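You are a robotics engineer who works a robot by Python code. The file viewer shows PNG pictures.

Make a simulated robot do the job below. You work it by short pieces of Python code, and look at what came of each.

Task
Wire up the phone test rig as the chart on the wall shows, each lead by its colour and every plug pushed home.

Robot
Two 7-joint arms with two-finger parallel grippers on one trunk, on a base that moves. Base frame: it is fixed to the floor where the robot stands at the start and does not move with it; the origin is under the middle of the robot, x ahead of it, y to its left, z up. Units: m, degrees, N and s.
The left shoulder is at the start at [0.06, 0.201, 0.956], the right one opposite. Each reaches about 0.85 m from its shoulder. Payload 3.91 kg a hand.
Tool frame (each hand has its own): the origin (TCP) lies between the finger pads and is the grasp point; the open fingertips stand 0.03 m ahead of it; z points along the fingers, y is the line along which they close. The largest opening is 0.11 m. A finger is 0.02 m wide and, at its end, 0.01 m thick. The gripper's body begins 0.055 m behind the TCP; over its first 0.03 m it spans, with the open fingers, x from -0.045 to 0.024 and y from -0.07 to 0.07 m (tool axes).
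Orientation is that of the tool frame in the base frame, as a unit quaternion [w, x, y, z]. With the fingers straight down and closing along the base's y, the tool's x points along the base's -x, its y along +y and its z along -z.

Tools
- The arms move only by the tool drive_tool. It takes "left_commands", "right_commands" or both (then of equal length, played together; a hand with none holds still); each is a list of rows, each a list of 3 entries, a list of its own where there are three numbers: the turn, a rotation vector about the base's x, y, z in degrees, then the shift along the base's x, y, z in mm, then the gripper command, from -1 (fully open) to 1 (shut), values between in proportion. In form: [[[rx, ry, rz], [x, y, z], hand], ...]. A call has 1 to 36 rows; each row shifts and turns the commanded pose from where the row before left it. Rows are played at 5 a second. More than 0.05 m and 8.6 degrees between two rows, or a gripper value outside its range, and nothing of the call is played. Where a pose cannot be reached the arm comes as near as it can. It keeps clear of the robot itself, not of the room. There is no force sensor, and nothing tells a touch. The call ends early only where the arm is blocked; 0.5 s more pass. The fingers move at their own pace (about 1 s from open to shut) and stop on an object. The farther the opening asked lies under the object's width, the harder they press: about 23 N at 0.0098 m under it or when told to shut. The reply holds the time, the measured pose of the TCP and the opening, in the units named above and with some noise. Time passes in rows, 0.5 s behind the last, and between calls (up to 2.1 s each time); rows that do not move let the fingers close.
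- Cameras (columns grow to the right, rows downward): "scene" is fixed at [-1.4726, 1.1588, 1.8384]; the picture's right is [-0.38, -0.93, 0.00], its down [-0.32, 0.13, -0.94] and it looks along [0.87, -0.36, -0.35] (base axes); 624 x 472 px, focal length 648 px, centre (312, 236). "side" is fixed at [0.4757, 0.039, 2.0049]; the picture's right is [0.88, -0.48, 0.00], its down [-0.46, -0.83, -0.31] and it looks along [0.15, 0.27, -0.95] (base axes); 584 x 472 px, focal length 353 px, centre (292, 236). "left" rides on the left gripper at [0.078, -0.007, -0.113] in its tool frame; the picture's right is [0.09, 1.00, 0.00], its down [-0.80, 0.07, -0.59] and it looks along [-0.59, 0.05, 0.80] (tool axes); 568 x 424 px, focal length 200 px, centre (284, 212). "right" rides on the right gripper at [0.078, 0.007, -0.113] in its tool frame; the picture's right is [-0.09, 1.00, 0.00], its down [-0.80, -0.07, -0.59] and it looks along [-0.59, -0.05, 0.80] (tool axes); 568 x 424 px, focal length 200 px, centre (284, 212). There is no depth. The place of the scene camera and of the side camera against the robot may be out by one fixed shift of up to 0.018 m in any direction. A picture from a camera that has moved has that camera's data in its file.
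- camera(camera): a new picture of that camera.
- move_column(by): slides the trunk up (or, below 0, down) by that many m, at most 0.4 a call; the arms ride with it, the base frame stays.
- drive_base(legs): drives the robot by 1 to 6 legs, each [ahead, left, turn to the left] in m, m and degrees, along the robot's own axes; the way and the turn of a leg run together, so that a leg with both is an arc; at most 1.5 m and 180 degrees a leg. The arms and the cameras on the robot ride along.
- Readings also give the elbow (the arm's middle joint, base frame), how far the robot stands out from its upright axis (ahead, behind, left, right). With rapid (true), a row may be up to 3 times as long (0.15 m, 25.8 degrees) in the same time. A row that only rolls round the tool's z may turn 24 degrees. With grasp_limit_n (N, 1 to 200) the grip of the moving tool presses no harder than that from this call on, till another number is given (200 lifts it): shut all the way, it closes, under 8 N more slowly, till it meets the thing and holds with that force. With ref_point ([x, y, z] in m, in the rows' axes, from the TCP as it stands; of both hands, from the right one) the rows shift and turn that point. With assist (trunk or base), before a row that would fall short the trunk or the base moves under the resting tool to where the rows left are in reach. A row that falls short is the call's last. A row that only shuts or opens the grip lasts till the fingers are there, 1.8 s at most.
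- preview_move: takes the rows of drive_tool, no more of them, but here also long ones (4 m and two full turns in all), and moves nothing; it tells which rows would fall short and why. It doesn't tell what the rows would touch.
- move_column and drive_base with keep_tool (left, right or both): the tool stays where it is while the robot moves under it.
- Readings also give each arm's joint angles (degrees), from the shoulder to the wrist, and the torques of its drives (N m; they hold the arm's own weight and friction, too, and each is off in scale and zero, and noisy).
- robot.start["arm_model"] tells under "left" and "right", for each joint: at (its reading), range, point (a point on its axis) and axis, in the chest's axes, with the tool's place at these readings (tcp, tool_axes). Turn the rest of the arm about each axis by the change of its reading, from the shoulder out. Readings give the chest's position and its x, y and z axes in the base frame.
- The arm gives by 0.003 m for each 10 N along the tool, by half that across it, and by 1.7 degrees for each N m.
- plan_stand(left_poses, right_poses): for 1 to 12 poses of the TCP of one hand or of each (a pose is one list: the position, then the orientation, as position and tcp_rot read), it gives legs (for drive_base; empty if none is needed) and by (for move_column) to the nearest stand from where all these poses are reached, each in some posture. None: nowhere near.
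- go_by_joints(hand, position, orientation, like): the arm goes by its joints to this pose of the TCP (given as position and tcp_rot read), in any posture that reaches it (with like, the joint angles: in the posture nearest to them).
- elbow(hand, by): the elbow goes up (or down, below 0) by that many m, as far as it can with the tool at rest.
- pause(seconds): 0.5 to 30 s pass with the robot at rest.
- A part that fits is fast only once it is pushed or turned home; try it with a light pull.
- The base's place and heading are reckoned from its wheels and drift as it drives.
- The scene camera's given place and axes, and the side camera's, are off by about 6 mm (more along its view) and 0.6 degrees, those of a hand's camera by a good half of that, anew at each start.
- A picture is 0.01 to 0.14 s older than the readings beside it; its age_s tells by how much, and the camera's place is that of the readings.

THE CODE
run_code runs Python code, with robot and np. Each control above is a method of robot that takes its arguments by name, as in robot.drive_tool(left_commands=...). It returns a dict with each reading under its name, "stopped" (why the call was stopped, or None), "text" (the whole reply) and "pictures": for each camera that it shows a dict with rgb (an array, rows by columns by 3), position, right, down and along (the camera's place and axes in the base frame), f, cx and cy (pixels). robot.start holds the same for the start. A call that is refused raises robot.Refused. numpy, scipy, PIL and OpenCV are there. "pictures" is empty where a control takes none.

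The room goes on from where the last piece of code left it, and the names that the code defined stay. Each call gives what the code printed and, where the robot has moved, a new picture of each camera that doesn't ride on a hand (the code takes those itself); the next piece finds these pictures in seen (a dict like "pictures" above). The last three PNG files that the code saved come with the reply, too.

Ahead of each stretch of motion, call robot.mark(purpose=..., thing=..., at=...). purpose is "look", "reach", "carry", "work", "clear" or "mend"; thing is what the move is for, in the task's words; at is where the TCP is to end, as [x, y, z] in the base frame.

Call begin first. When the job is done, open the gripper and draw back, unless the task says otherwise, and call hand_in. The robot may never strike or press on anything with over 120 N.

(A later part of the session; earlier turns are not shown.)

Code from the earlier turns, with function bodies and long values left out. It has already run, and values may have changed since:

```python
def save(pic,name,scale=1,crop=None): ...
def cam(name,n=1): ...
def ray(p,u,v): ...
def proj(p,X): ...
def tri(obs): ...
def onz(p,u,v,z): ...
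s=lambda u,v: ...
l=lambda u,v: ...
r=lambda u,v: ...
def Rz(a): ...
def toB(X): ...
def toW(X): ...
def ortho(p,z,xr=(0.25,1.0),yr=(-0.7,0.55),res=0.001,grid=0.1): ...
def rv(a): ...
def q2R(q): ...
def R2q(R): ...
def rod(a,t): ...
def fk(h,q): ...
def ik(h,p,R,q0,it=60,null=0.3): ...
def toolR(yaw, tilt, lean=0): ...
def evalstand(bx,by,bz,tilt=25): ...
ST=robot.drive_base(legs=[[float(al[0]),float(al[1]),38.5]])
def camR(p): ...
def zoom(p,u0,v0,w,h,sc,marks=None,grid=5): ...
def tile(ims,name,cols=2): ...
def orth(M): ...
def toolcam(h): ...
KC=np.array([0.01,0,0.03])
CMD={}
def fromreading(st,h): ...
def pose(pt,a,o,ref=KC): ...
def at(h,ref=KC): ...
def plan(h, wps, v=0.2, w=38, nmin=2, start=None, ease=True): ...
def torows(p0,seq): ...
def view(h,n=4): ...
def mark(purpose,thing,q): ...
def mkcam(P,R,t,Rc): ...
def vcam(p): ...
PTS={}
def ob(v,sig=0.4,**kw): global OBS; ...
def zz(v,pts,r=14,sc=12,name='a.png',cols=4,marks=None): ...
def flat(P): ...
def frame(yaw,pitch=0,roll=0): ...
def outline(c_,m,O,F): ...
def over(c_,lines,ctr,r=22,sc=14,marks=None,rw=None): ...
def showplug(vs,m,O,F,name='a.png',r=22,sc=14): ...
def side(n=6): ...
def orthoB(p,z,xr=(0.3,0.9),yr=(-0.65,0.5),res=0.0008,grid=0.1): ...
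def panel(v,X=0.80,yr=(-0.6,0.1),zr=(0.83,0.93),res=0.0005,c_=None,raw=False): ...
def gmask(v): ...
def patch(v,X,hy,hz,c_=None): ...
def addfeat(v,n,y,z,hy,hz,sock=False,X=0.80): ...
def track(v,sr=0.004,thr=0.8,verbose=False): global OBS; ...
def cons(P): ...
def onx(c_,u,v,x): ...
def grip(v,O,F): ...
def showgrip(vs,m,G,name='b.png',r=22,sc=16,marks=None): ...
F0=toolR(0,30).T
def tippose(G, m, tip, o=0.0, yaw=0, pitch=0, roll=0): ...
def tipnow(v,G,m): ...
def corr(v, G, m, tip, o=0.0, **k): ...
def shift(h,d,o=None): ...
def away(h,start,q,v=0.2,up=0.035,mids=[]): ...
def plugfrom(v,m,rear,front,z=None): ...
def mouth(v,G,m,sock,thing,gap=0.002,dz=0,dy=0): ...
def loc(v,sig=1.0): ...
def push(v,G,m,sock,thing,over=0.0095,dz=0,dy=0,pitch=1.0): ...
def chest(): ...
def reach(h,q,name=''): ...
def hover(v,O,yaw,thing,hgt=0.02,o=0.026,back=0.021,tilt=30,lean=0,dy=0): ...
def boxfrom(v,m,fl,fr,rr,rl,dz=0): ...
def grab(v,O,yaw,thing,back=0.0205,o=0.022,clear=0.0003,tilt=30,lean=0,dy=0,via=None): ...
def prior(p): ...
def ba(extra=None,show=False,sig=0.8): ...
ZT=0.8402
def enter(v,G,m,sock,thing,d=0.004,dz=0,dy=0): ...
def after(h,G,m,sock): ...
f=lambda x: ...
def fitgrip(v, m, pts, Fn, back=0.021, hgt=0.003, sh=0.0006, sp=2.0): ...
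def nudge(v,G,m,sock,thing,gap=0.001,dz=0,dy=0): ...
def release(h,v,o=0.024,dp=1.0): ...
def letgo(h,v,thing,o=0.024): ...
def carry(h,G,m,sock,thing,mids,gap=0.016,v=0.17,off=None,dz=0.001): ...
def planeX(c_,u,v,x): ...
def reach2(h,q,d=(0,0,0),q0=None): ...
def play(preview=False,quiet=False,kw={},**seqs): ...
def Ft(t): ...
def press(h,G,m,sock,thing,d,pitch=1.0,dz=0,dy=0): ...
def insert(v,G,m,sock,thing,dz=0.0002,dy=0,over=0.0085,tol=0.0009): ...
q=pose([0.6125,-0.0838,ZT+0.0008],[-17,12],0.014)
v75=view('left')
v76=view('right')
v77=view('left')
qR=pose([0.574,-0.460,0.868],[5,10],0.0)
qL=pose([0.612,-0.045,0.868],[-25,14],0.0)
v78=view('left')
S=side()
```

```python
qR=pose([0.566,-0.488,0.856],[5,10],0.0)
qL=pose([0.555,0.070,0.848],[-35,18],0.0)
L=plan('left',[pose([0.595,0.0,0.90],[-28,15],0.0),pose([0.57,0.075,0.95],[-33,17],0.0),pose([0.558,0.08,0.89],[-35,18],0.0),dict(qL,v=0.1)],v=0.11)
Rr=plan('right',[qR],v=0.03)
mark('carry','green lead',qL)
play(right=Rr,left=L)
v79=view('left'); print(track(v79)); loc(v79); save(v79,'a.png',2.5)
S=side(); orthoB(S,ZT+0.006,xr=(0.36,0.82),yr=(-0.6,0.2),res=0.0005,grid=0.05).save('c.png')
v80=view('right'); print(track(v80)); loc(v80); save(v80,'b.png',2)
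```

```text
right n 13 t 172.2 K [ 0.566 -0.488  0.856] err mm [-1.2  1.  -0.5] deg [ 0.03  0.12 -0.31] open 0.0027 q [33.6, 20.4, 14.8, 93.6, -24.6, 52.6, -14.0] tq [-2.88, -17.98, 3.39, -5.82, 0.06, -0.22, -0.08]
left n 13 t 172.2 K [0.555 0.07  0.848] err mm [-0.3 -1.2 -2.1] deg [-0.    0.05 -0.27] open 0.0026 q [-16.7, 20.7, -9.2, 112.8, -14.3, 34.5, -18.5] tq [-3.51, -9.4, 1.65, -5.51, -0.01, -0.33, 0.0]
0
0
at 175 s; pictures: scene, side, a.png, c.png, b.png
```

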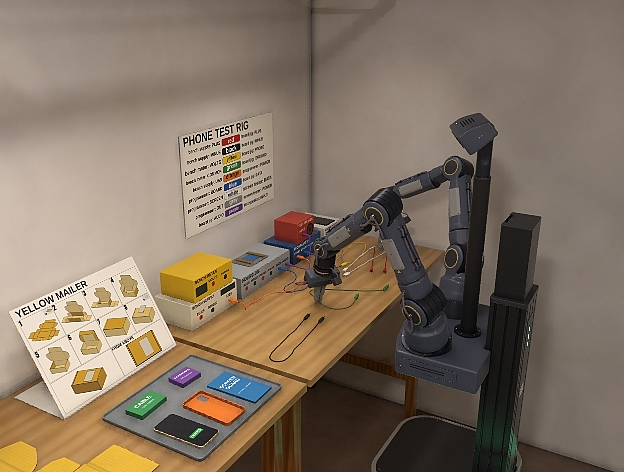

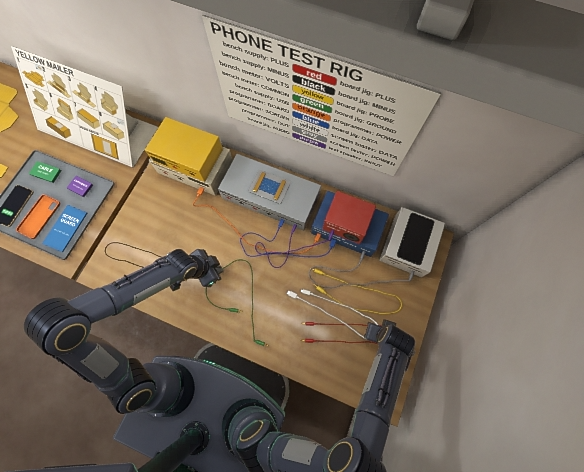

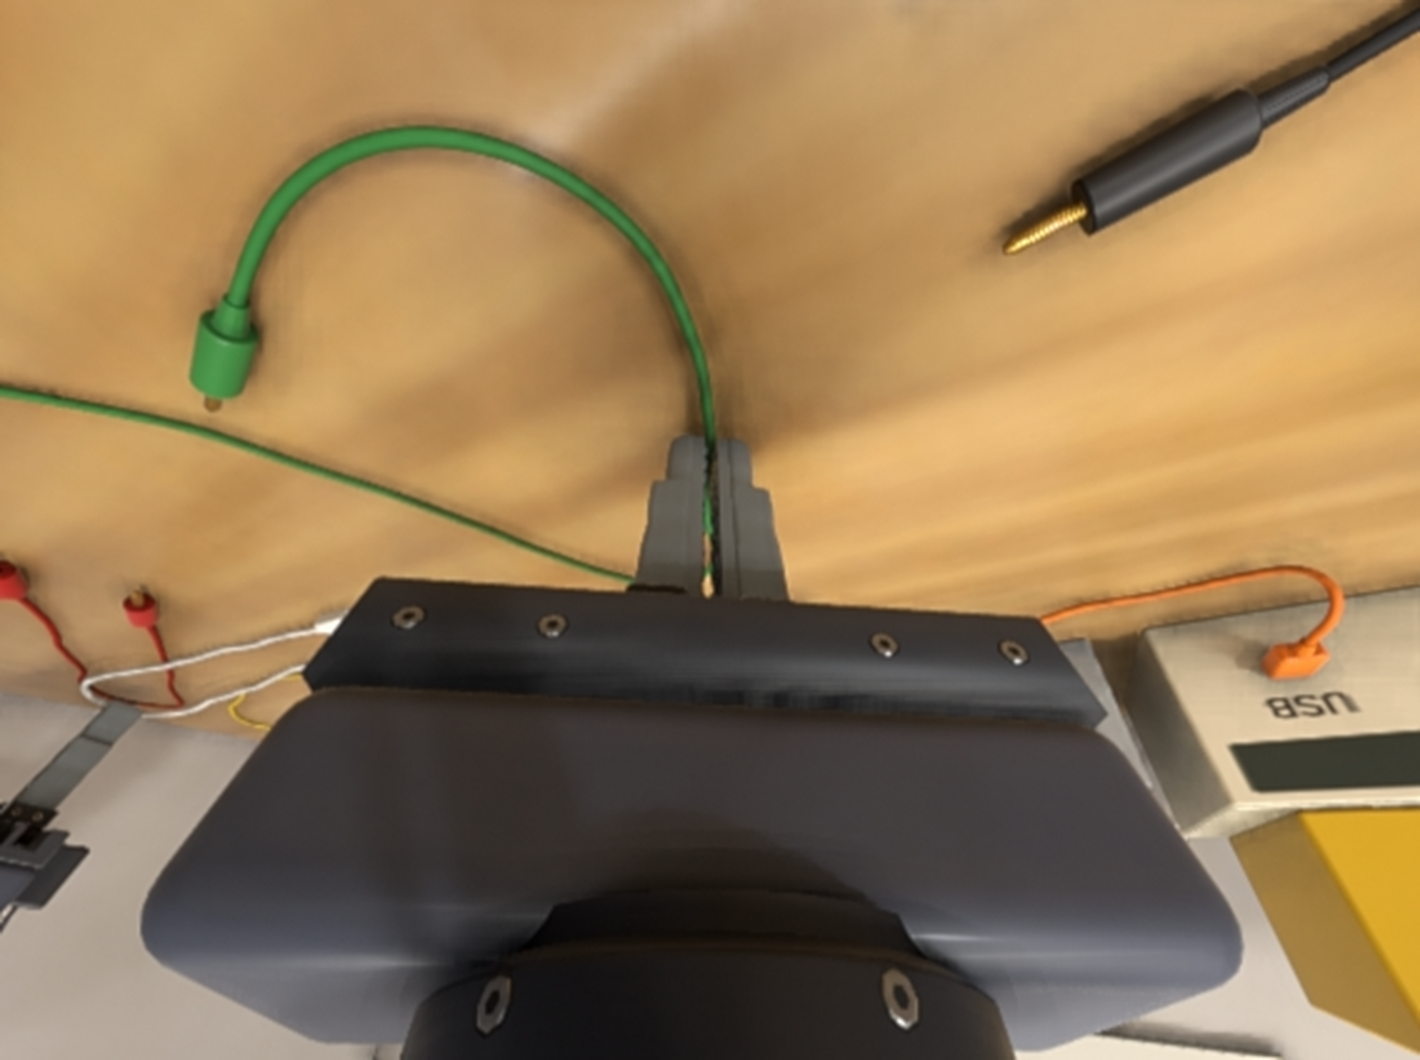

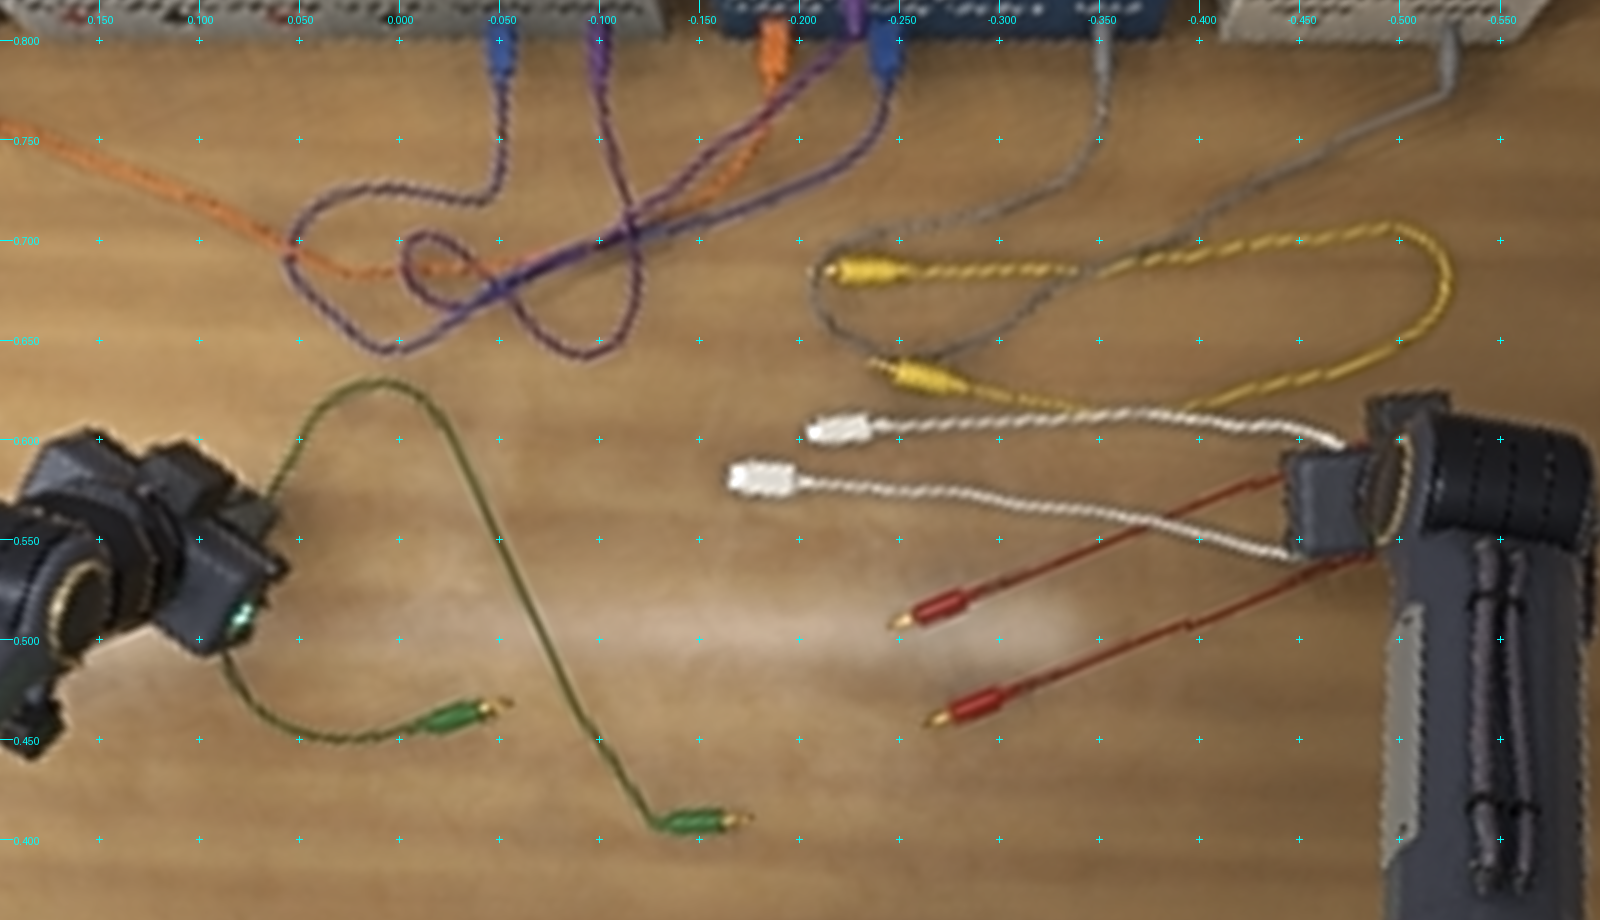

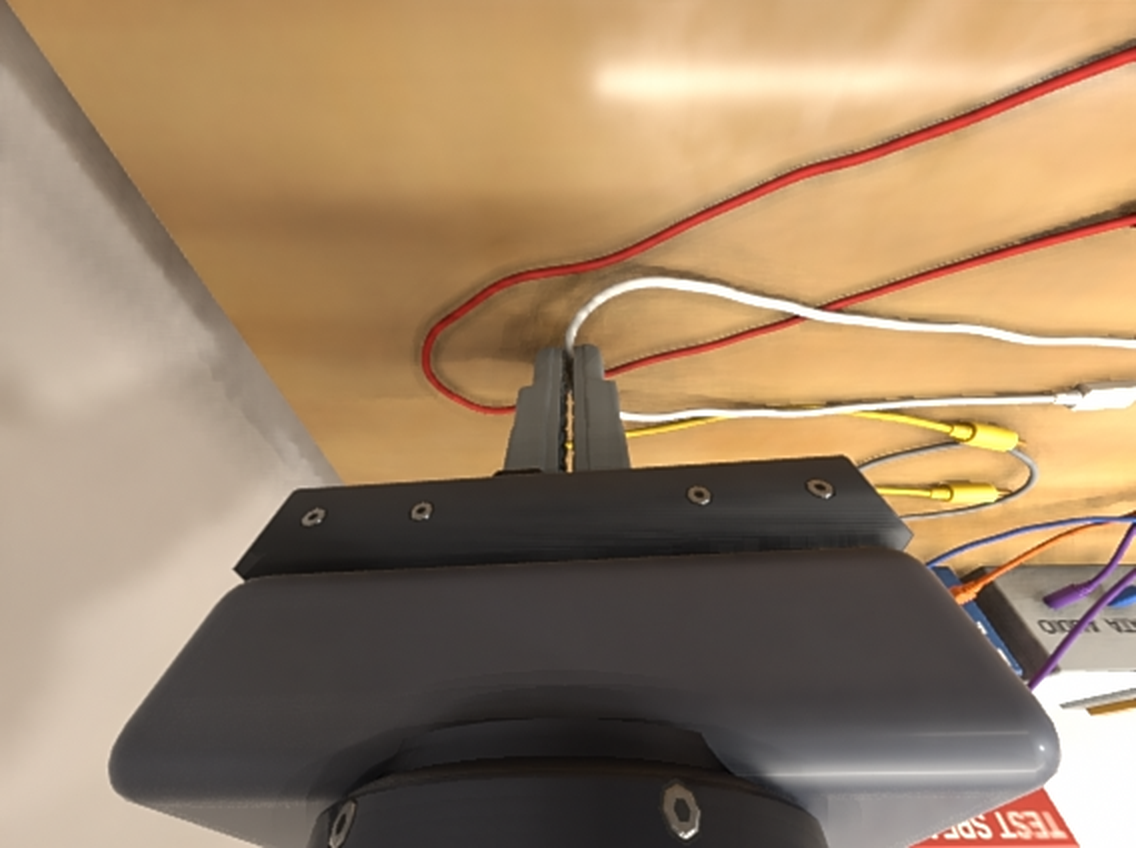

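```python
sL=dict(CMD['left'],o=0.012); sR=dict(CMD['right'],o=0.012)
qL=pose([0.5355,0.195,ZT+0.028],[-86,30],0.024)
qR=pose([0.605,-0.234,ZT+0.028],[92,30],0.022); reach('right',qR)
L=[sL]+plan('left',[pose([0.55,0.085,0.885],[-42,20],0.018),pose([0.538,0.18,0.89],[-78,28],0.024),qL],v=0.16,start=sL)
Rr=[sR]+plan('right',[pose([0.572,-0.475,0.895],[15,12],0.018),pose([0.60,-0.27,0.90],[80,27],0.022),qR],v=0.2,start=sR)
mark('reach','white USB-C plug',qR)
play(left=L,right=Rr,preview=True)
play(left=L,right=Rr)
v81=view('right'); print(track(v81)); loc(v81); save(v81,'a.png',2)
v82=view('left'); print(track(v82)); loc(v82)
tile([zoom(v81,255,125,60,60,12),zoom(v82,255,125,60,60,12)],'b.png',2)
S=side(); orthoB(S,ZT+0.006,xr=(0.36,0.82),yr=(-0.6,0.3),res=0.0006,grid=0.05).save('c.png')
```

```text
right err 0.000 margin 52 [ 31.  38.  43.  88. -16.  63. -78.] elbow [ 0.34 -0.47  1.17]
14 every row is in reach
left n 14 t 179.3 K [0.5355 0.195  0.8682] err mm [-1.9  0.2 -2. ] deg [-0.1   0.17  0.05] open 0.0236 q [19.4, 19.5, -0.3, 98.4, 11.3, 64.2, -111.2] tq [-4.14, -11.98, 2.03, -5.63, 0.3, 0.23, 0.09]
right n 14 t 179.3 K [ 0.605  -0.234   0.8682] err mm [-0.9  2.2  0.2] deg [-0.29  0.08 -0.06] open 0.0217 q [29.6, 37.5, 41.9, 88.8, -16.2, 62.3, -78.1] tq [-4.29, -18.94, 6.06, -4.85, 0.48, -0.14, -0.01]
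3
9
at 179 s; pictures: scene, side, a.png, b.png, c.png
```

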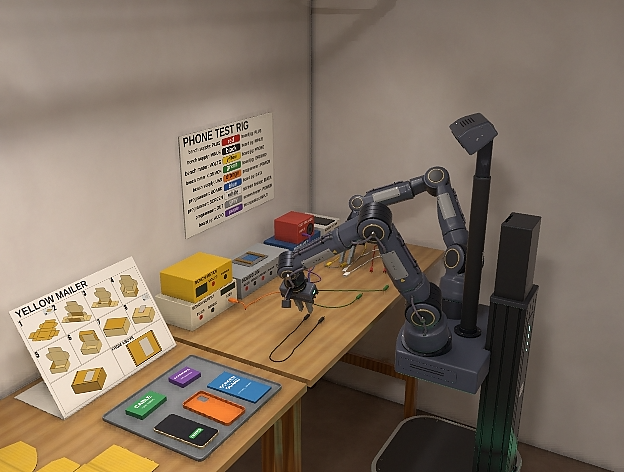

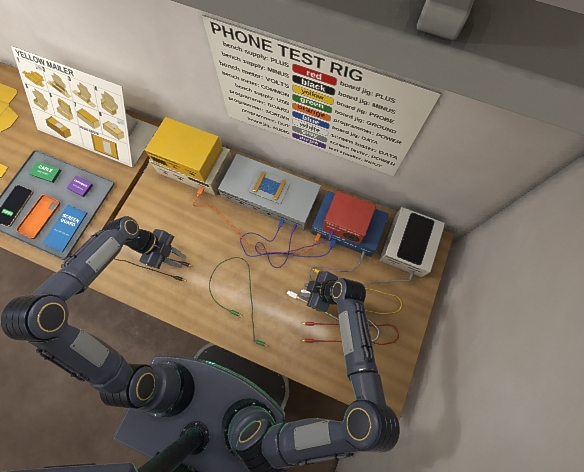

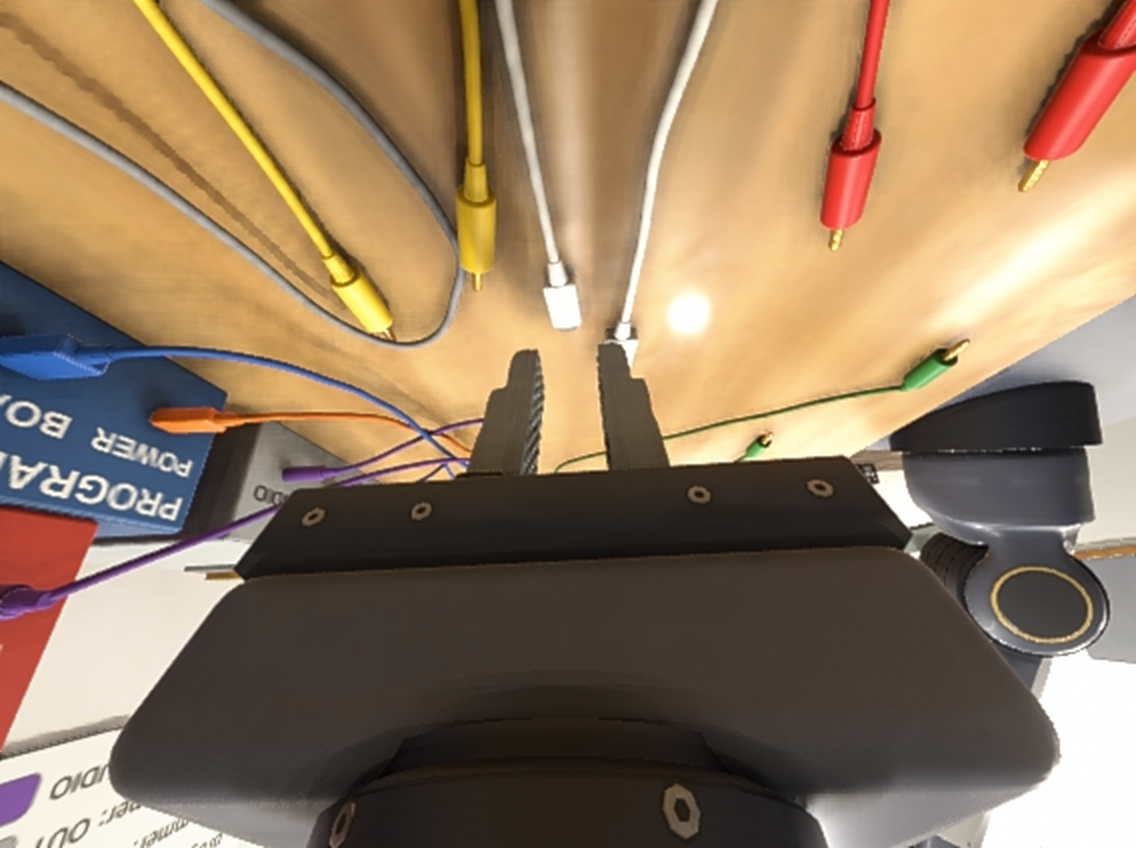

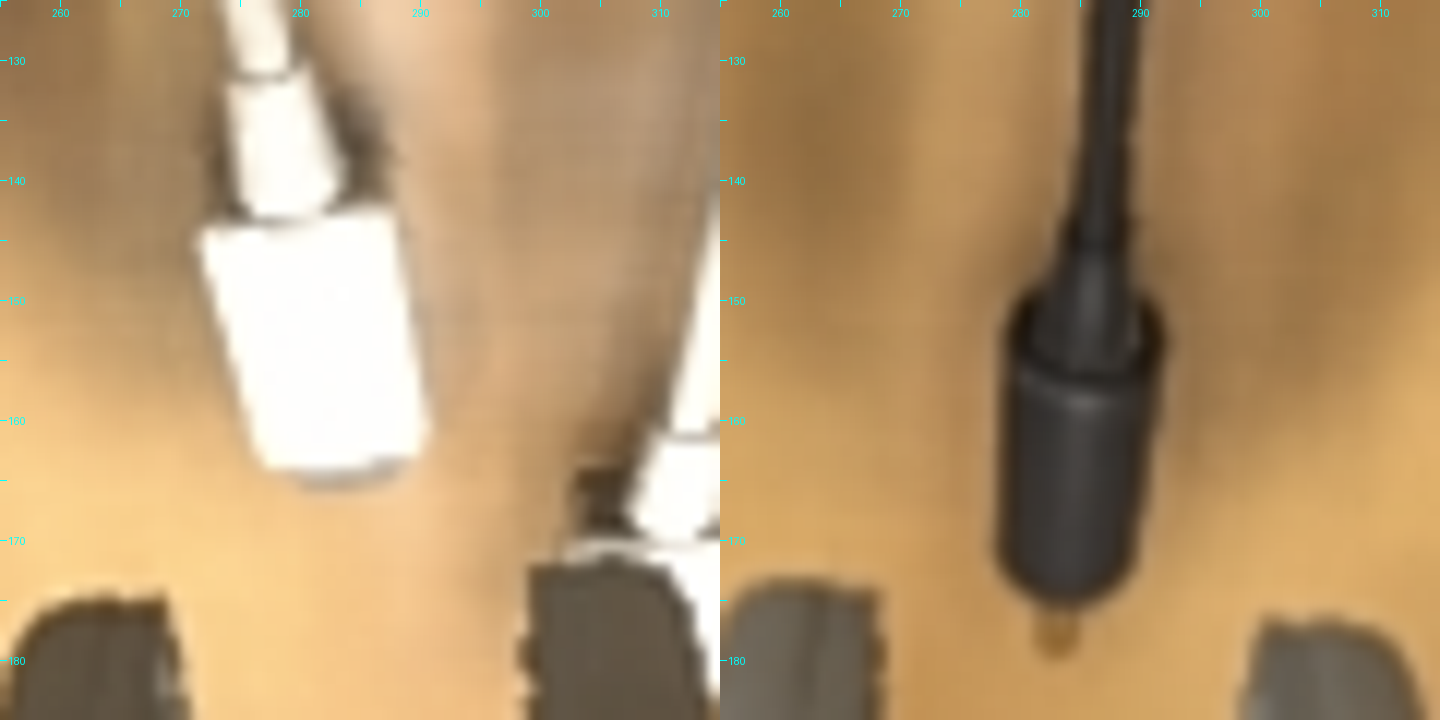

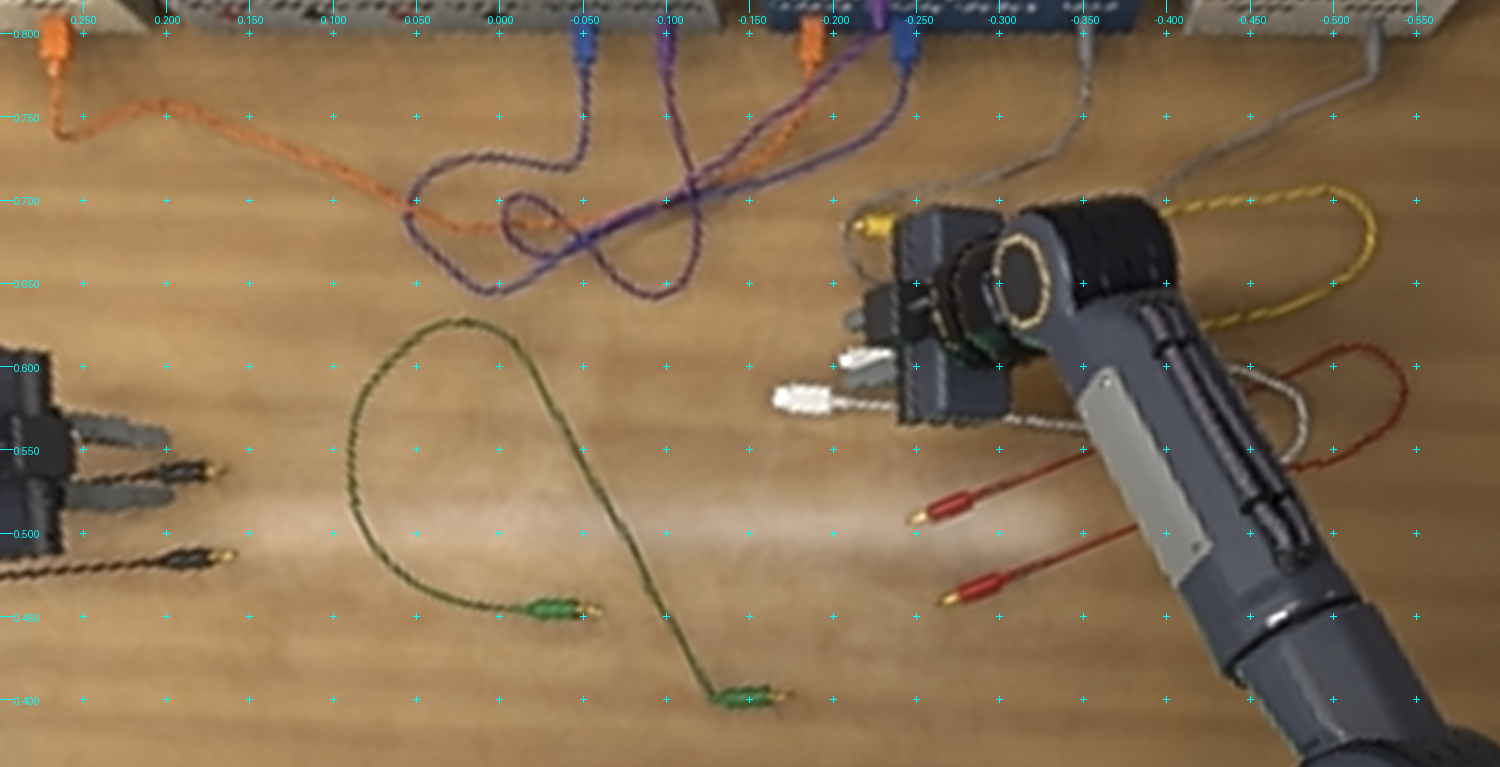

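```python
O,F,yaw=boxfrom(v81,'usbc',(277.1,163.9),(290.4,162.4),(287.3,142.2),(271.9,144.2))
showplug([v81],'usbc',O,F,name='c.png')
v83=grab(v81,O,yaw,'white USB-C plug',back=0.0208,o=0.021,clear=-0.0002)
G=(KC+F0@[0.0208,0,0.0031],F0)
showgrip([v83],'usbc',G,r=26,sc=16); save(v83,'a.png',2)
```

```text
L 0.0246 w 0.0118 0.012 yaw 94.8 [ 0.6055 -0.2192  0.8434]
right n 5 t 181.1 K [ 0.6069 -0.2398  0.8404] err mm [-0.6  2.6  0.1] deg [-0.    0.14 -0.11] open 0.0122 q [30.6, 41.0, 41.0, 88.4, -17.8, 61.4, -82.1] tq [-3.69, -19.35, 5.43, -4.49, 0.29, -0.37, -0.1]
K [ 0.6079 -0.24    0.8403]
at 181 s; pictures: scene, side, c.png, b.png, a.png
```

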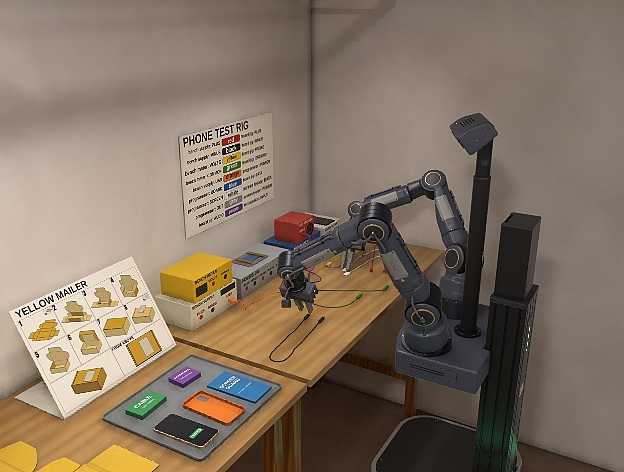

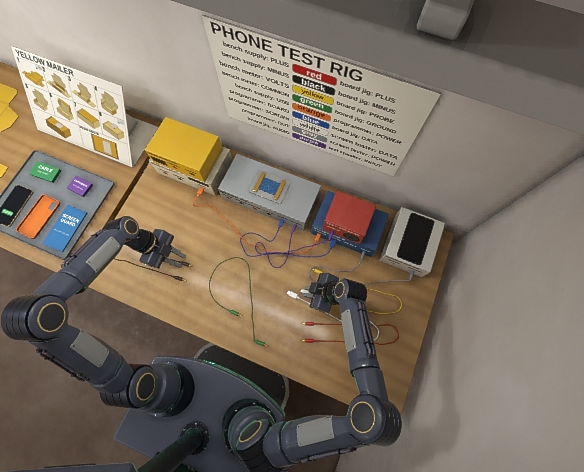

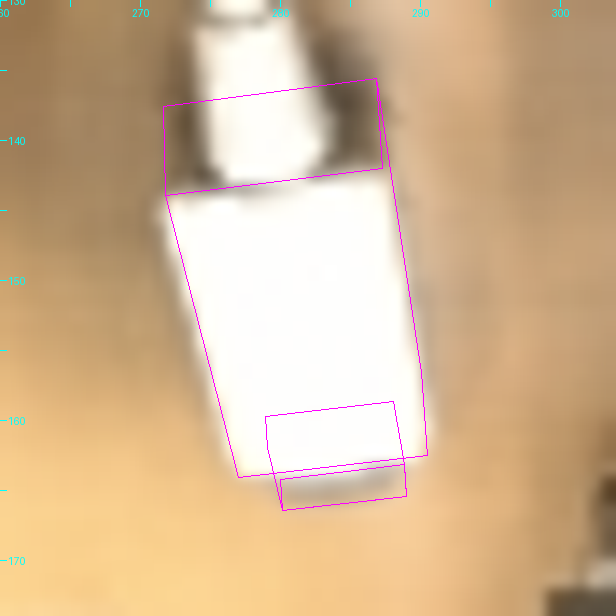

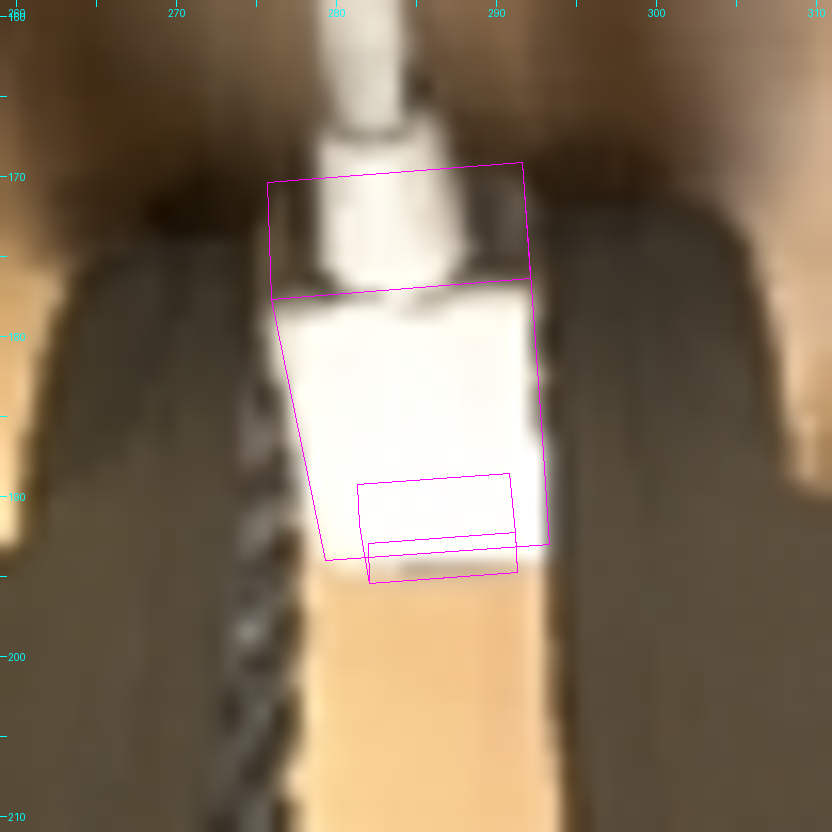

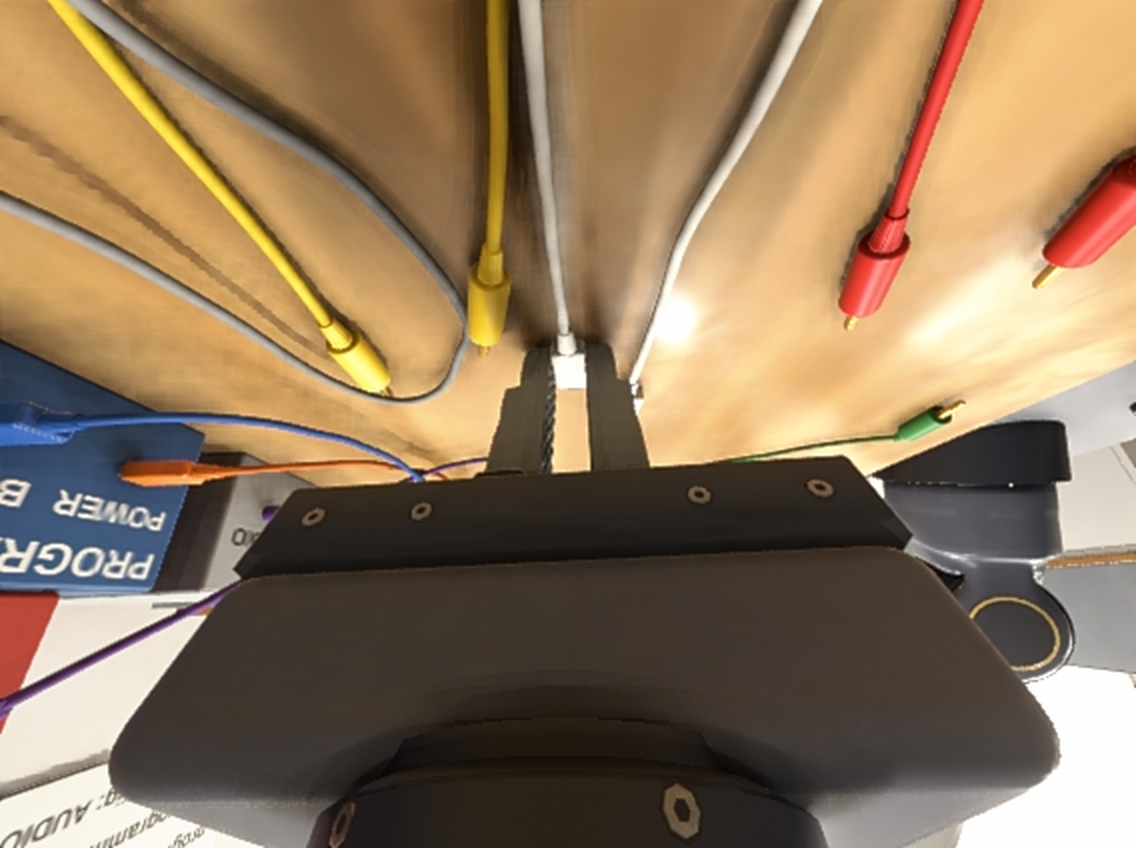

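```python
G=(KC+F0@[0.0212,0,0.0033],F0)
mids=[dict(pose([0.612,-0.245,0.885],[88,30],0),v=0.12),pose([0.675,-0.30,0.93],[55,30],0),pose([0.728,-0.405,0.912],[14,30],0)]
v84=carry('right',G,'usbc','t_DATA','white USB-C plug',mids,off=[-0.001,0.0005,-0.0008])
```

```text
every row is in reach
right n 17 t 185.0 K [ 0.7599 -0.4579  0.8686] err mm [-2.1  1.6 -3.1] deg [ 0.07  0.17 -0.09] open 0.0122 q [19.2, 37.9, 8.1, 70.5, -23.1, 39.5, -5.8] tq [-4.6, -23.38, 3.2, -6.05, 0.02, -0.56, -0.06]
feats 11 tip-socket mm [-15.97  -0.16  -0.95] ang [-0.05 -0.14  0.07]
at 185 s; pictures: scene, side, b.png, a.png
```

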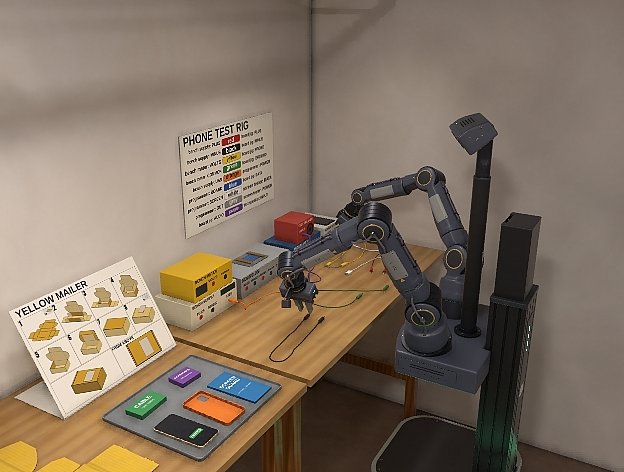

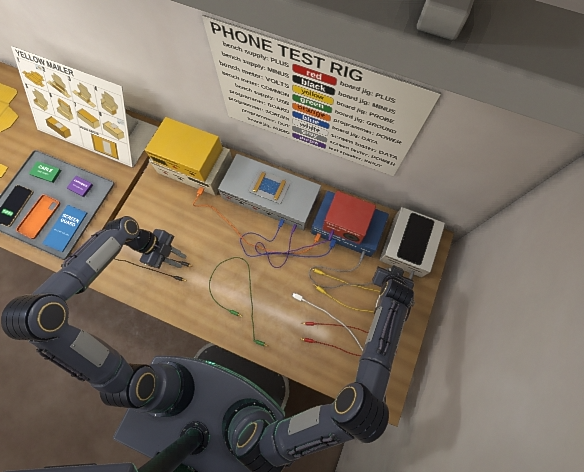

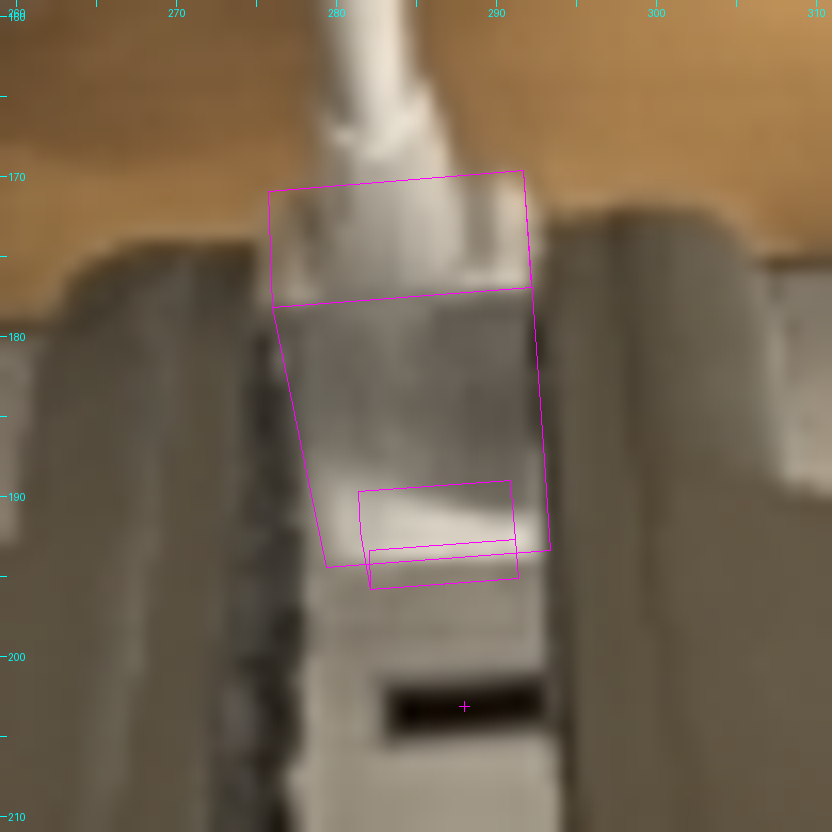

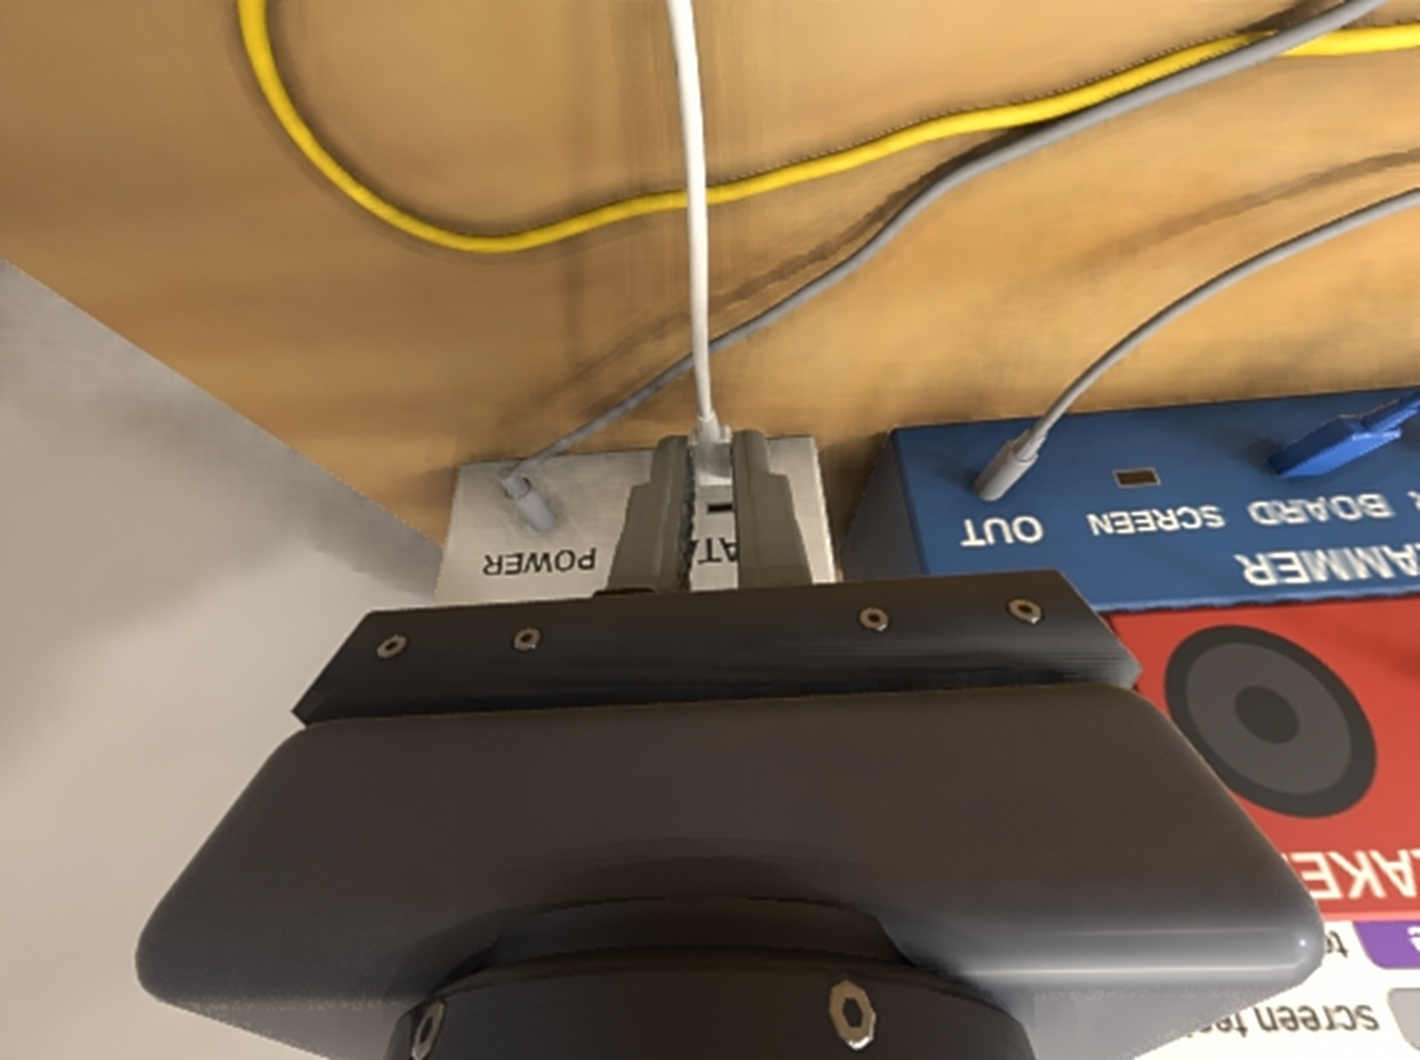

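```python
G=(KC+F0@[0.0215,0,0.0033],F0)
v85=insert(v84,G,'usbc','t_DATA','white USB-C plug',over=0.0095,dz=0.0003)
save(v85,'a.png',2)
```

```text
right n 3 t 186.2 K [ 0.7726 -0.4577  0.8698] err mm [-2.2  0.4 -1.7] deg [ 0.07  0.17 -0.09] open 0.0122 q [18.6, 39.9, 8.2, 66.8, -23.0, 41.2, -6.1] tq [-4.36, -23.11, 3.72, -6.47, 0.12, -0.47, -0.08]
feats 10 tip-socket mm [-3.37  0.14  0.25] ang [ 0.01 -0.2   0.07]
right n 5 t 187.5 K [ 0.792  -0.4578  0.8698] err mm [-11.5  -0.6  -1.7] deg [0.27 1.95 0.16] open 0.0122 q [18.1, 42.3, 8.3, 62.3, -22.8, 44.3, -6.6] tq [-7.16, -23.37, 5.16, -11.36, 0.07, -3.79, -0.12]
feats 9 rms 0.07 tip-socket mm [ 5.74 -0.03  0.78] ang [ 0.04 -0.96  0.25] give mm [-10.6   0.3  -1.5]
at 187 s; pictures: scene, side, b.png, a.png
```

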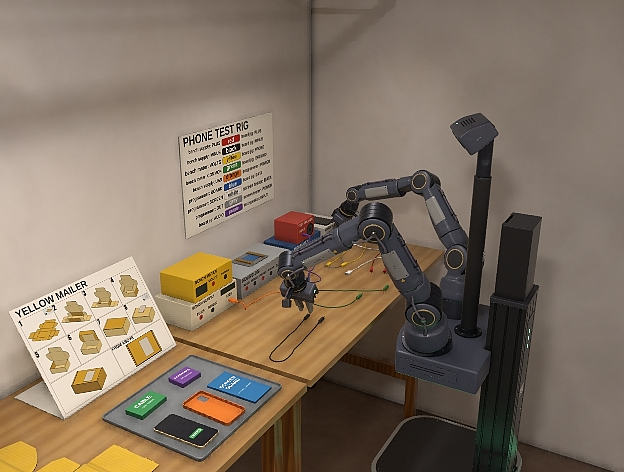

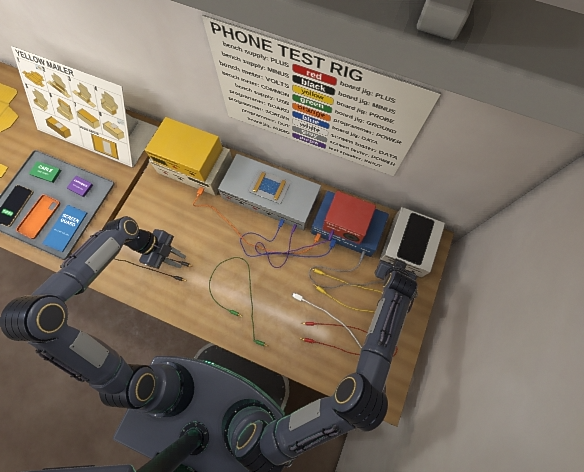

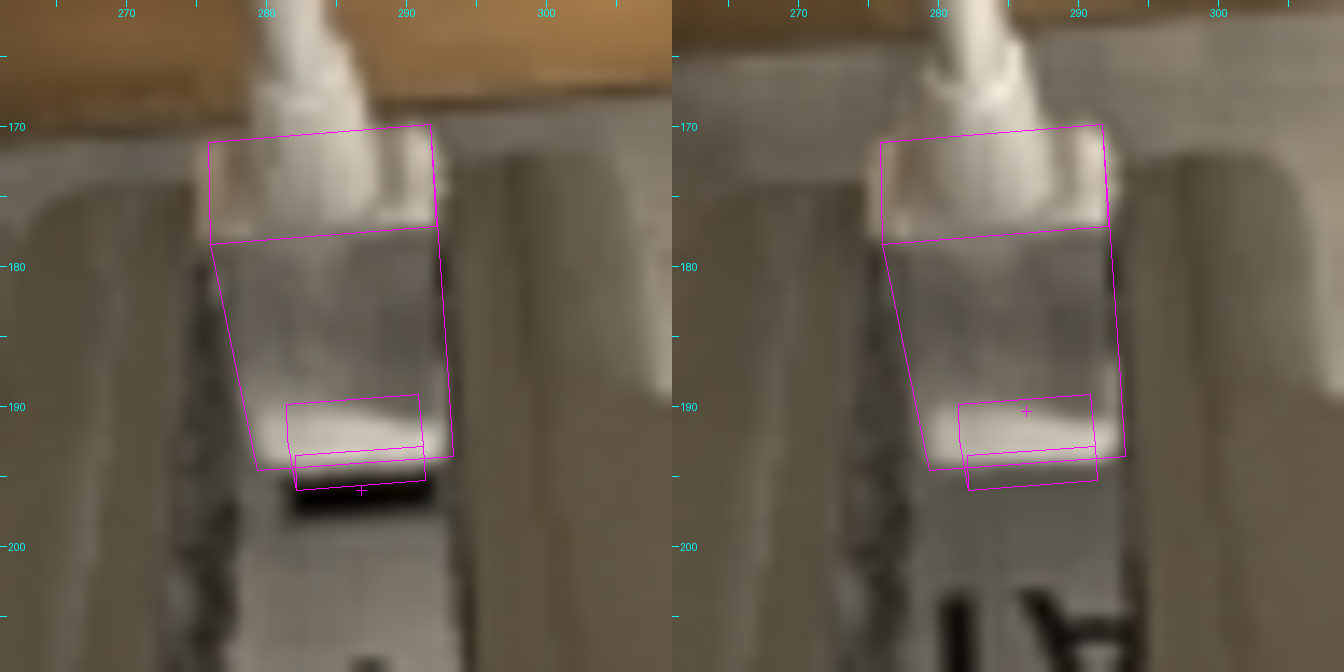

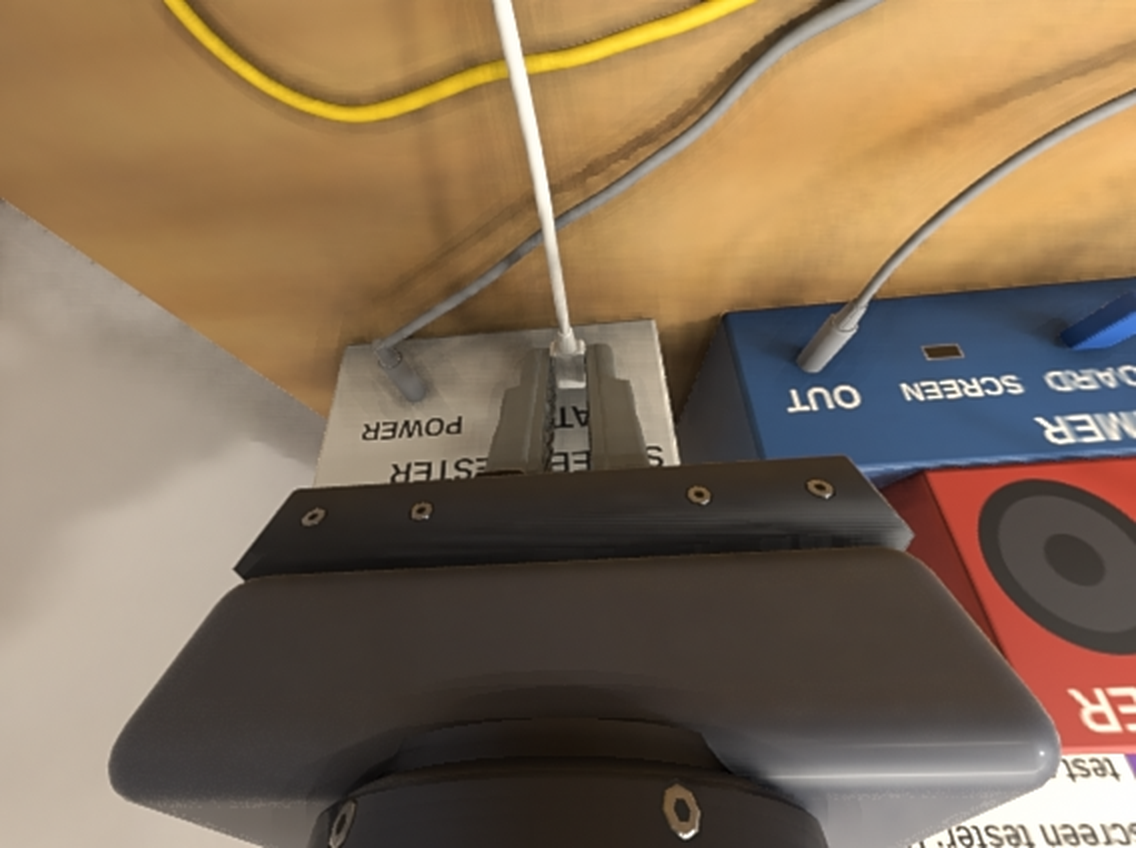

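```python
v86=letgo('right',v85,'white USB-C plug',o=0.022)
c=vcam(v86); over(c,outline(c,'usbc',PTS['t_DATA'],frame(0)),proj(c,PTS['t_DATA']-[0.01,0,0]),26,16).save('b.png')
S=side(); orthoB(S,ZT+0.006,xr=(0.42,0.72),yr=(-0.5,-0.12),res=0.0003,grid=0.02).save('c.png')
```

```text
at 189 s; pictures: scene, side, b.png, c.png
```

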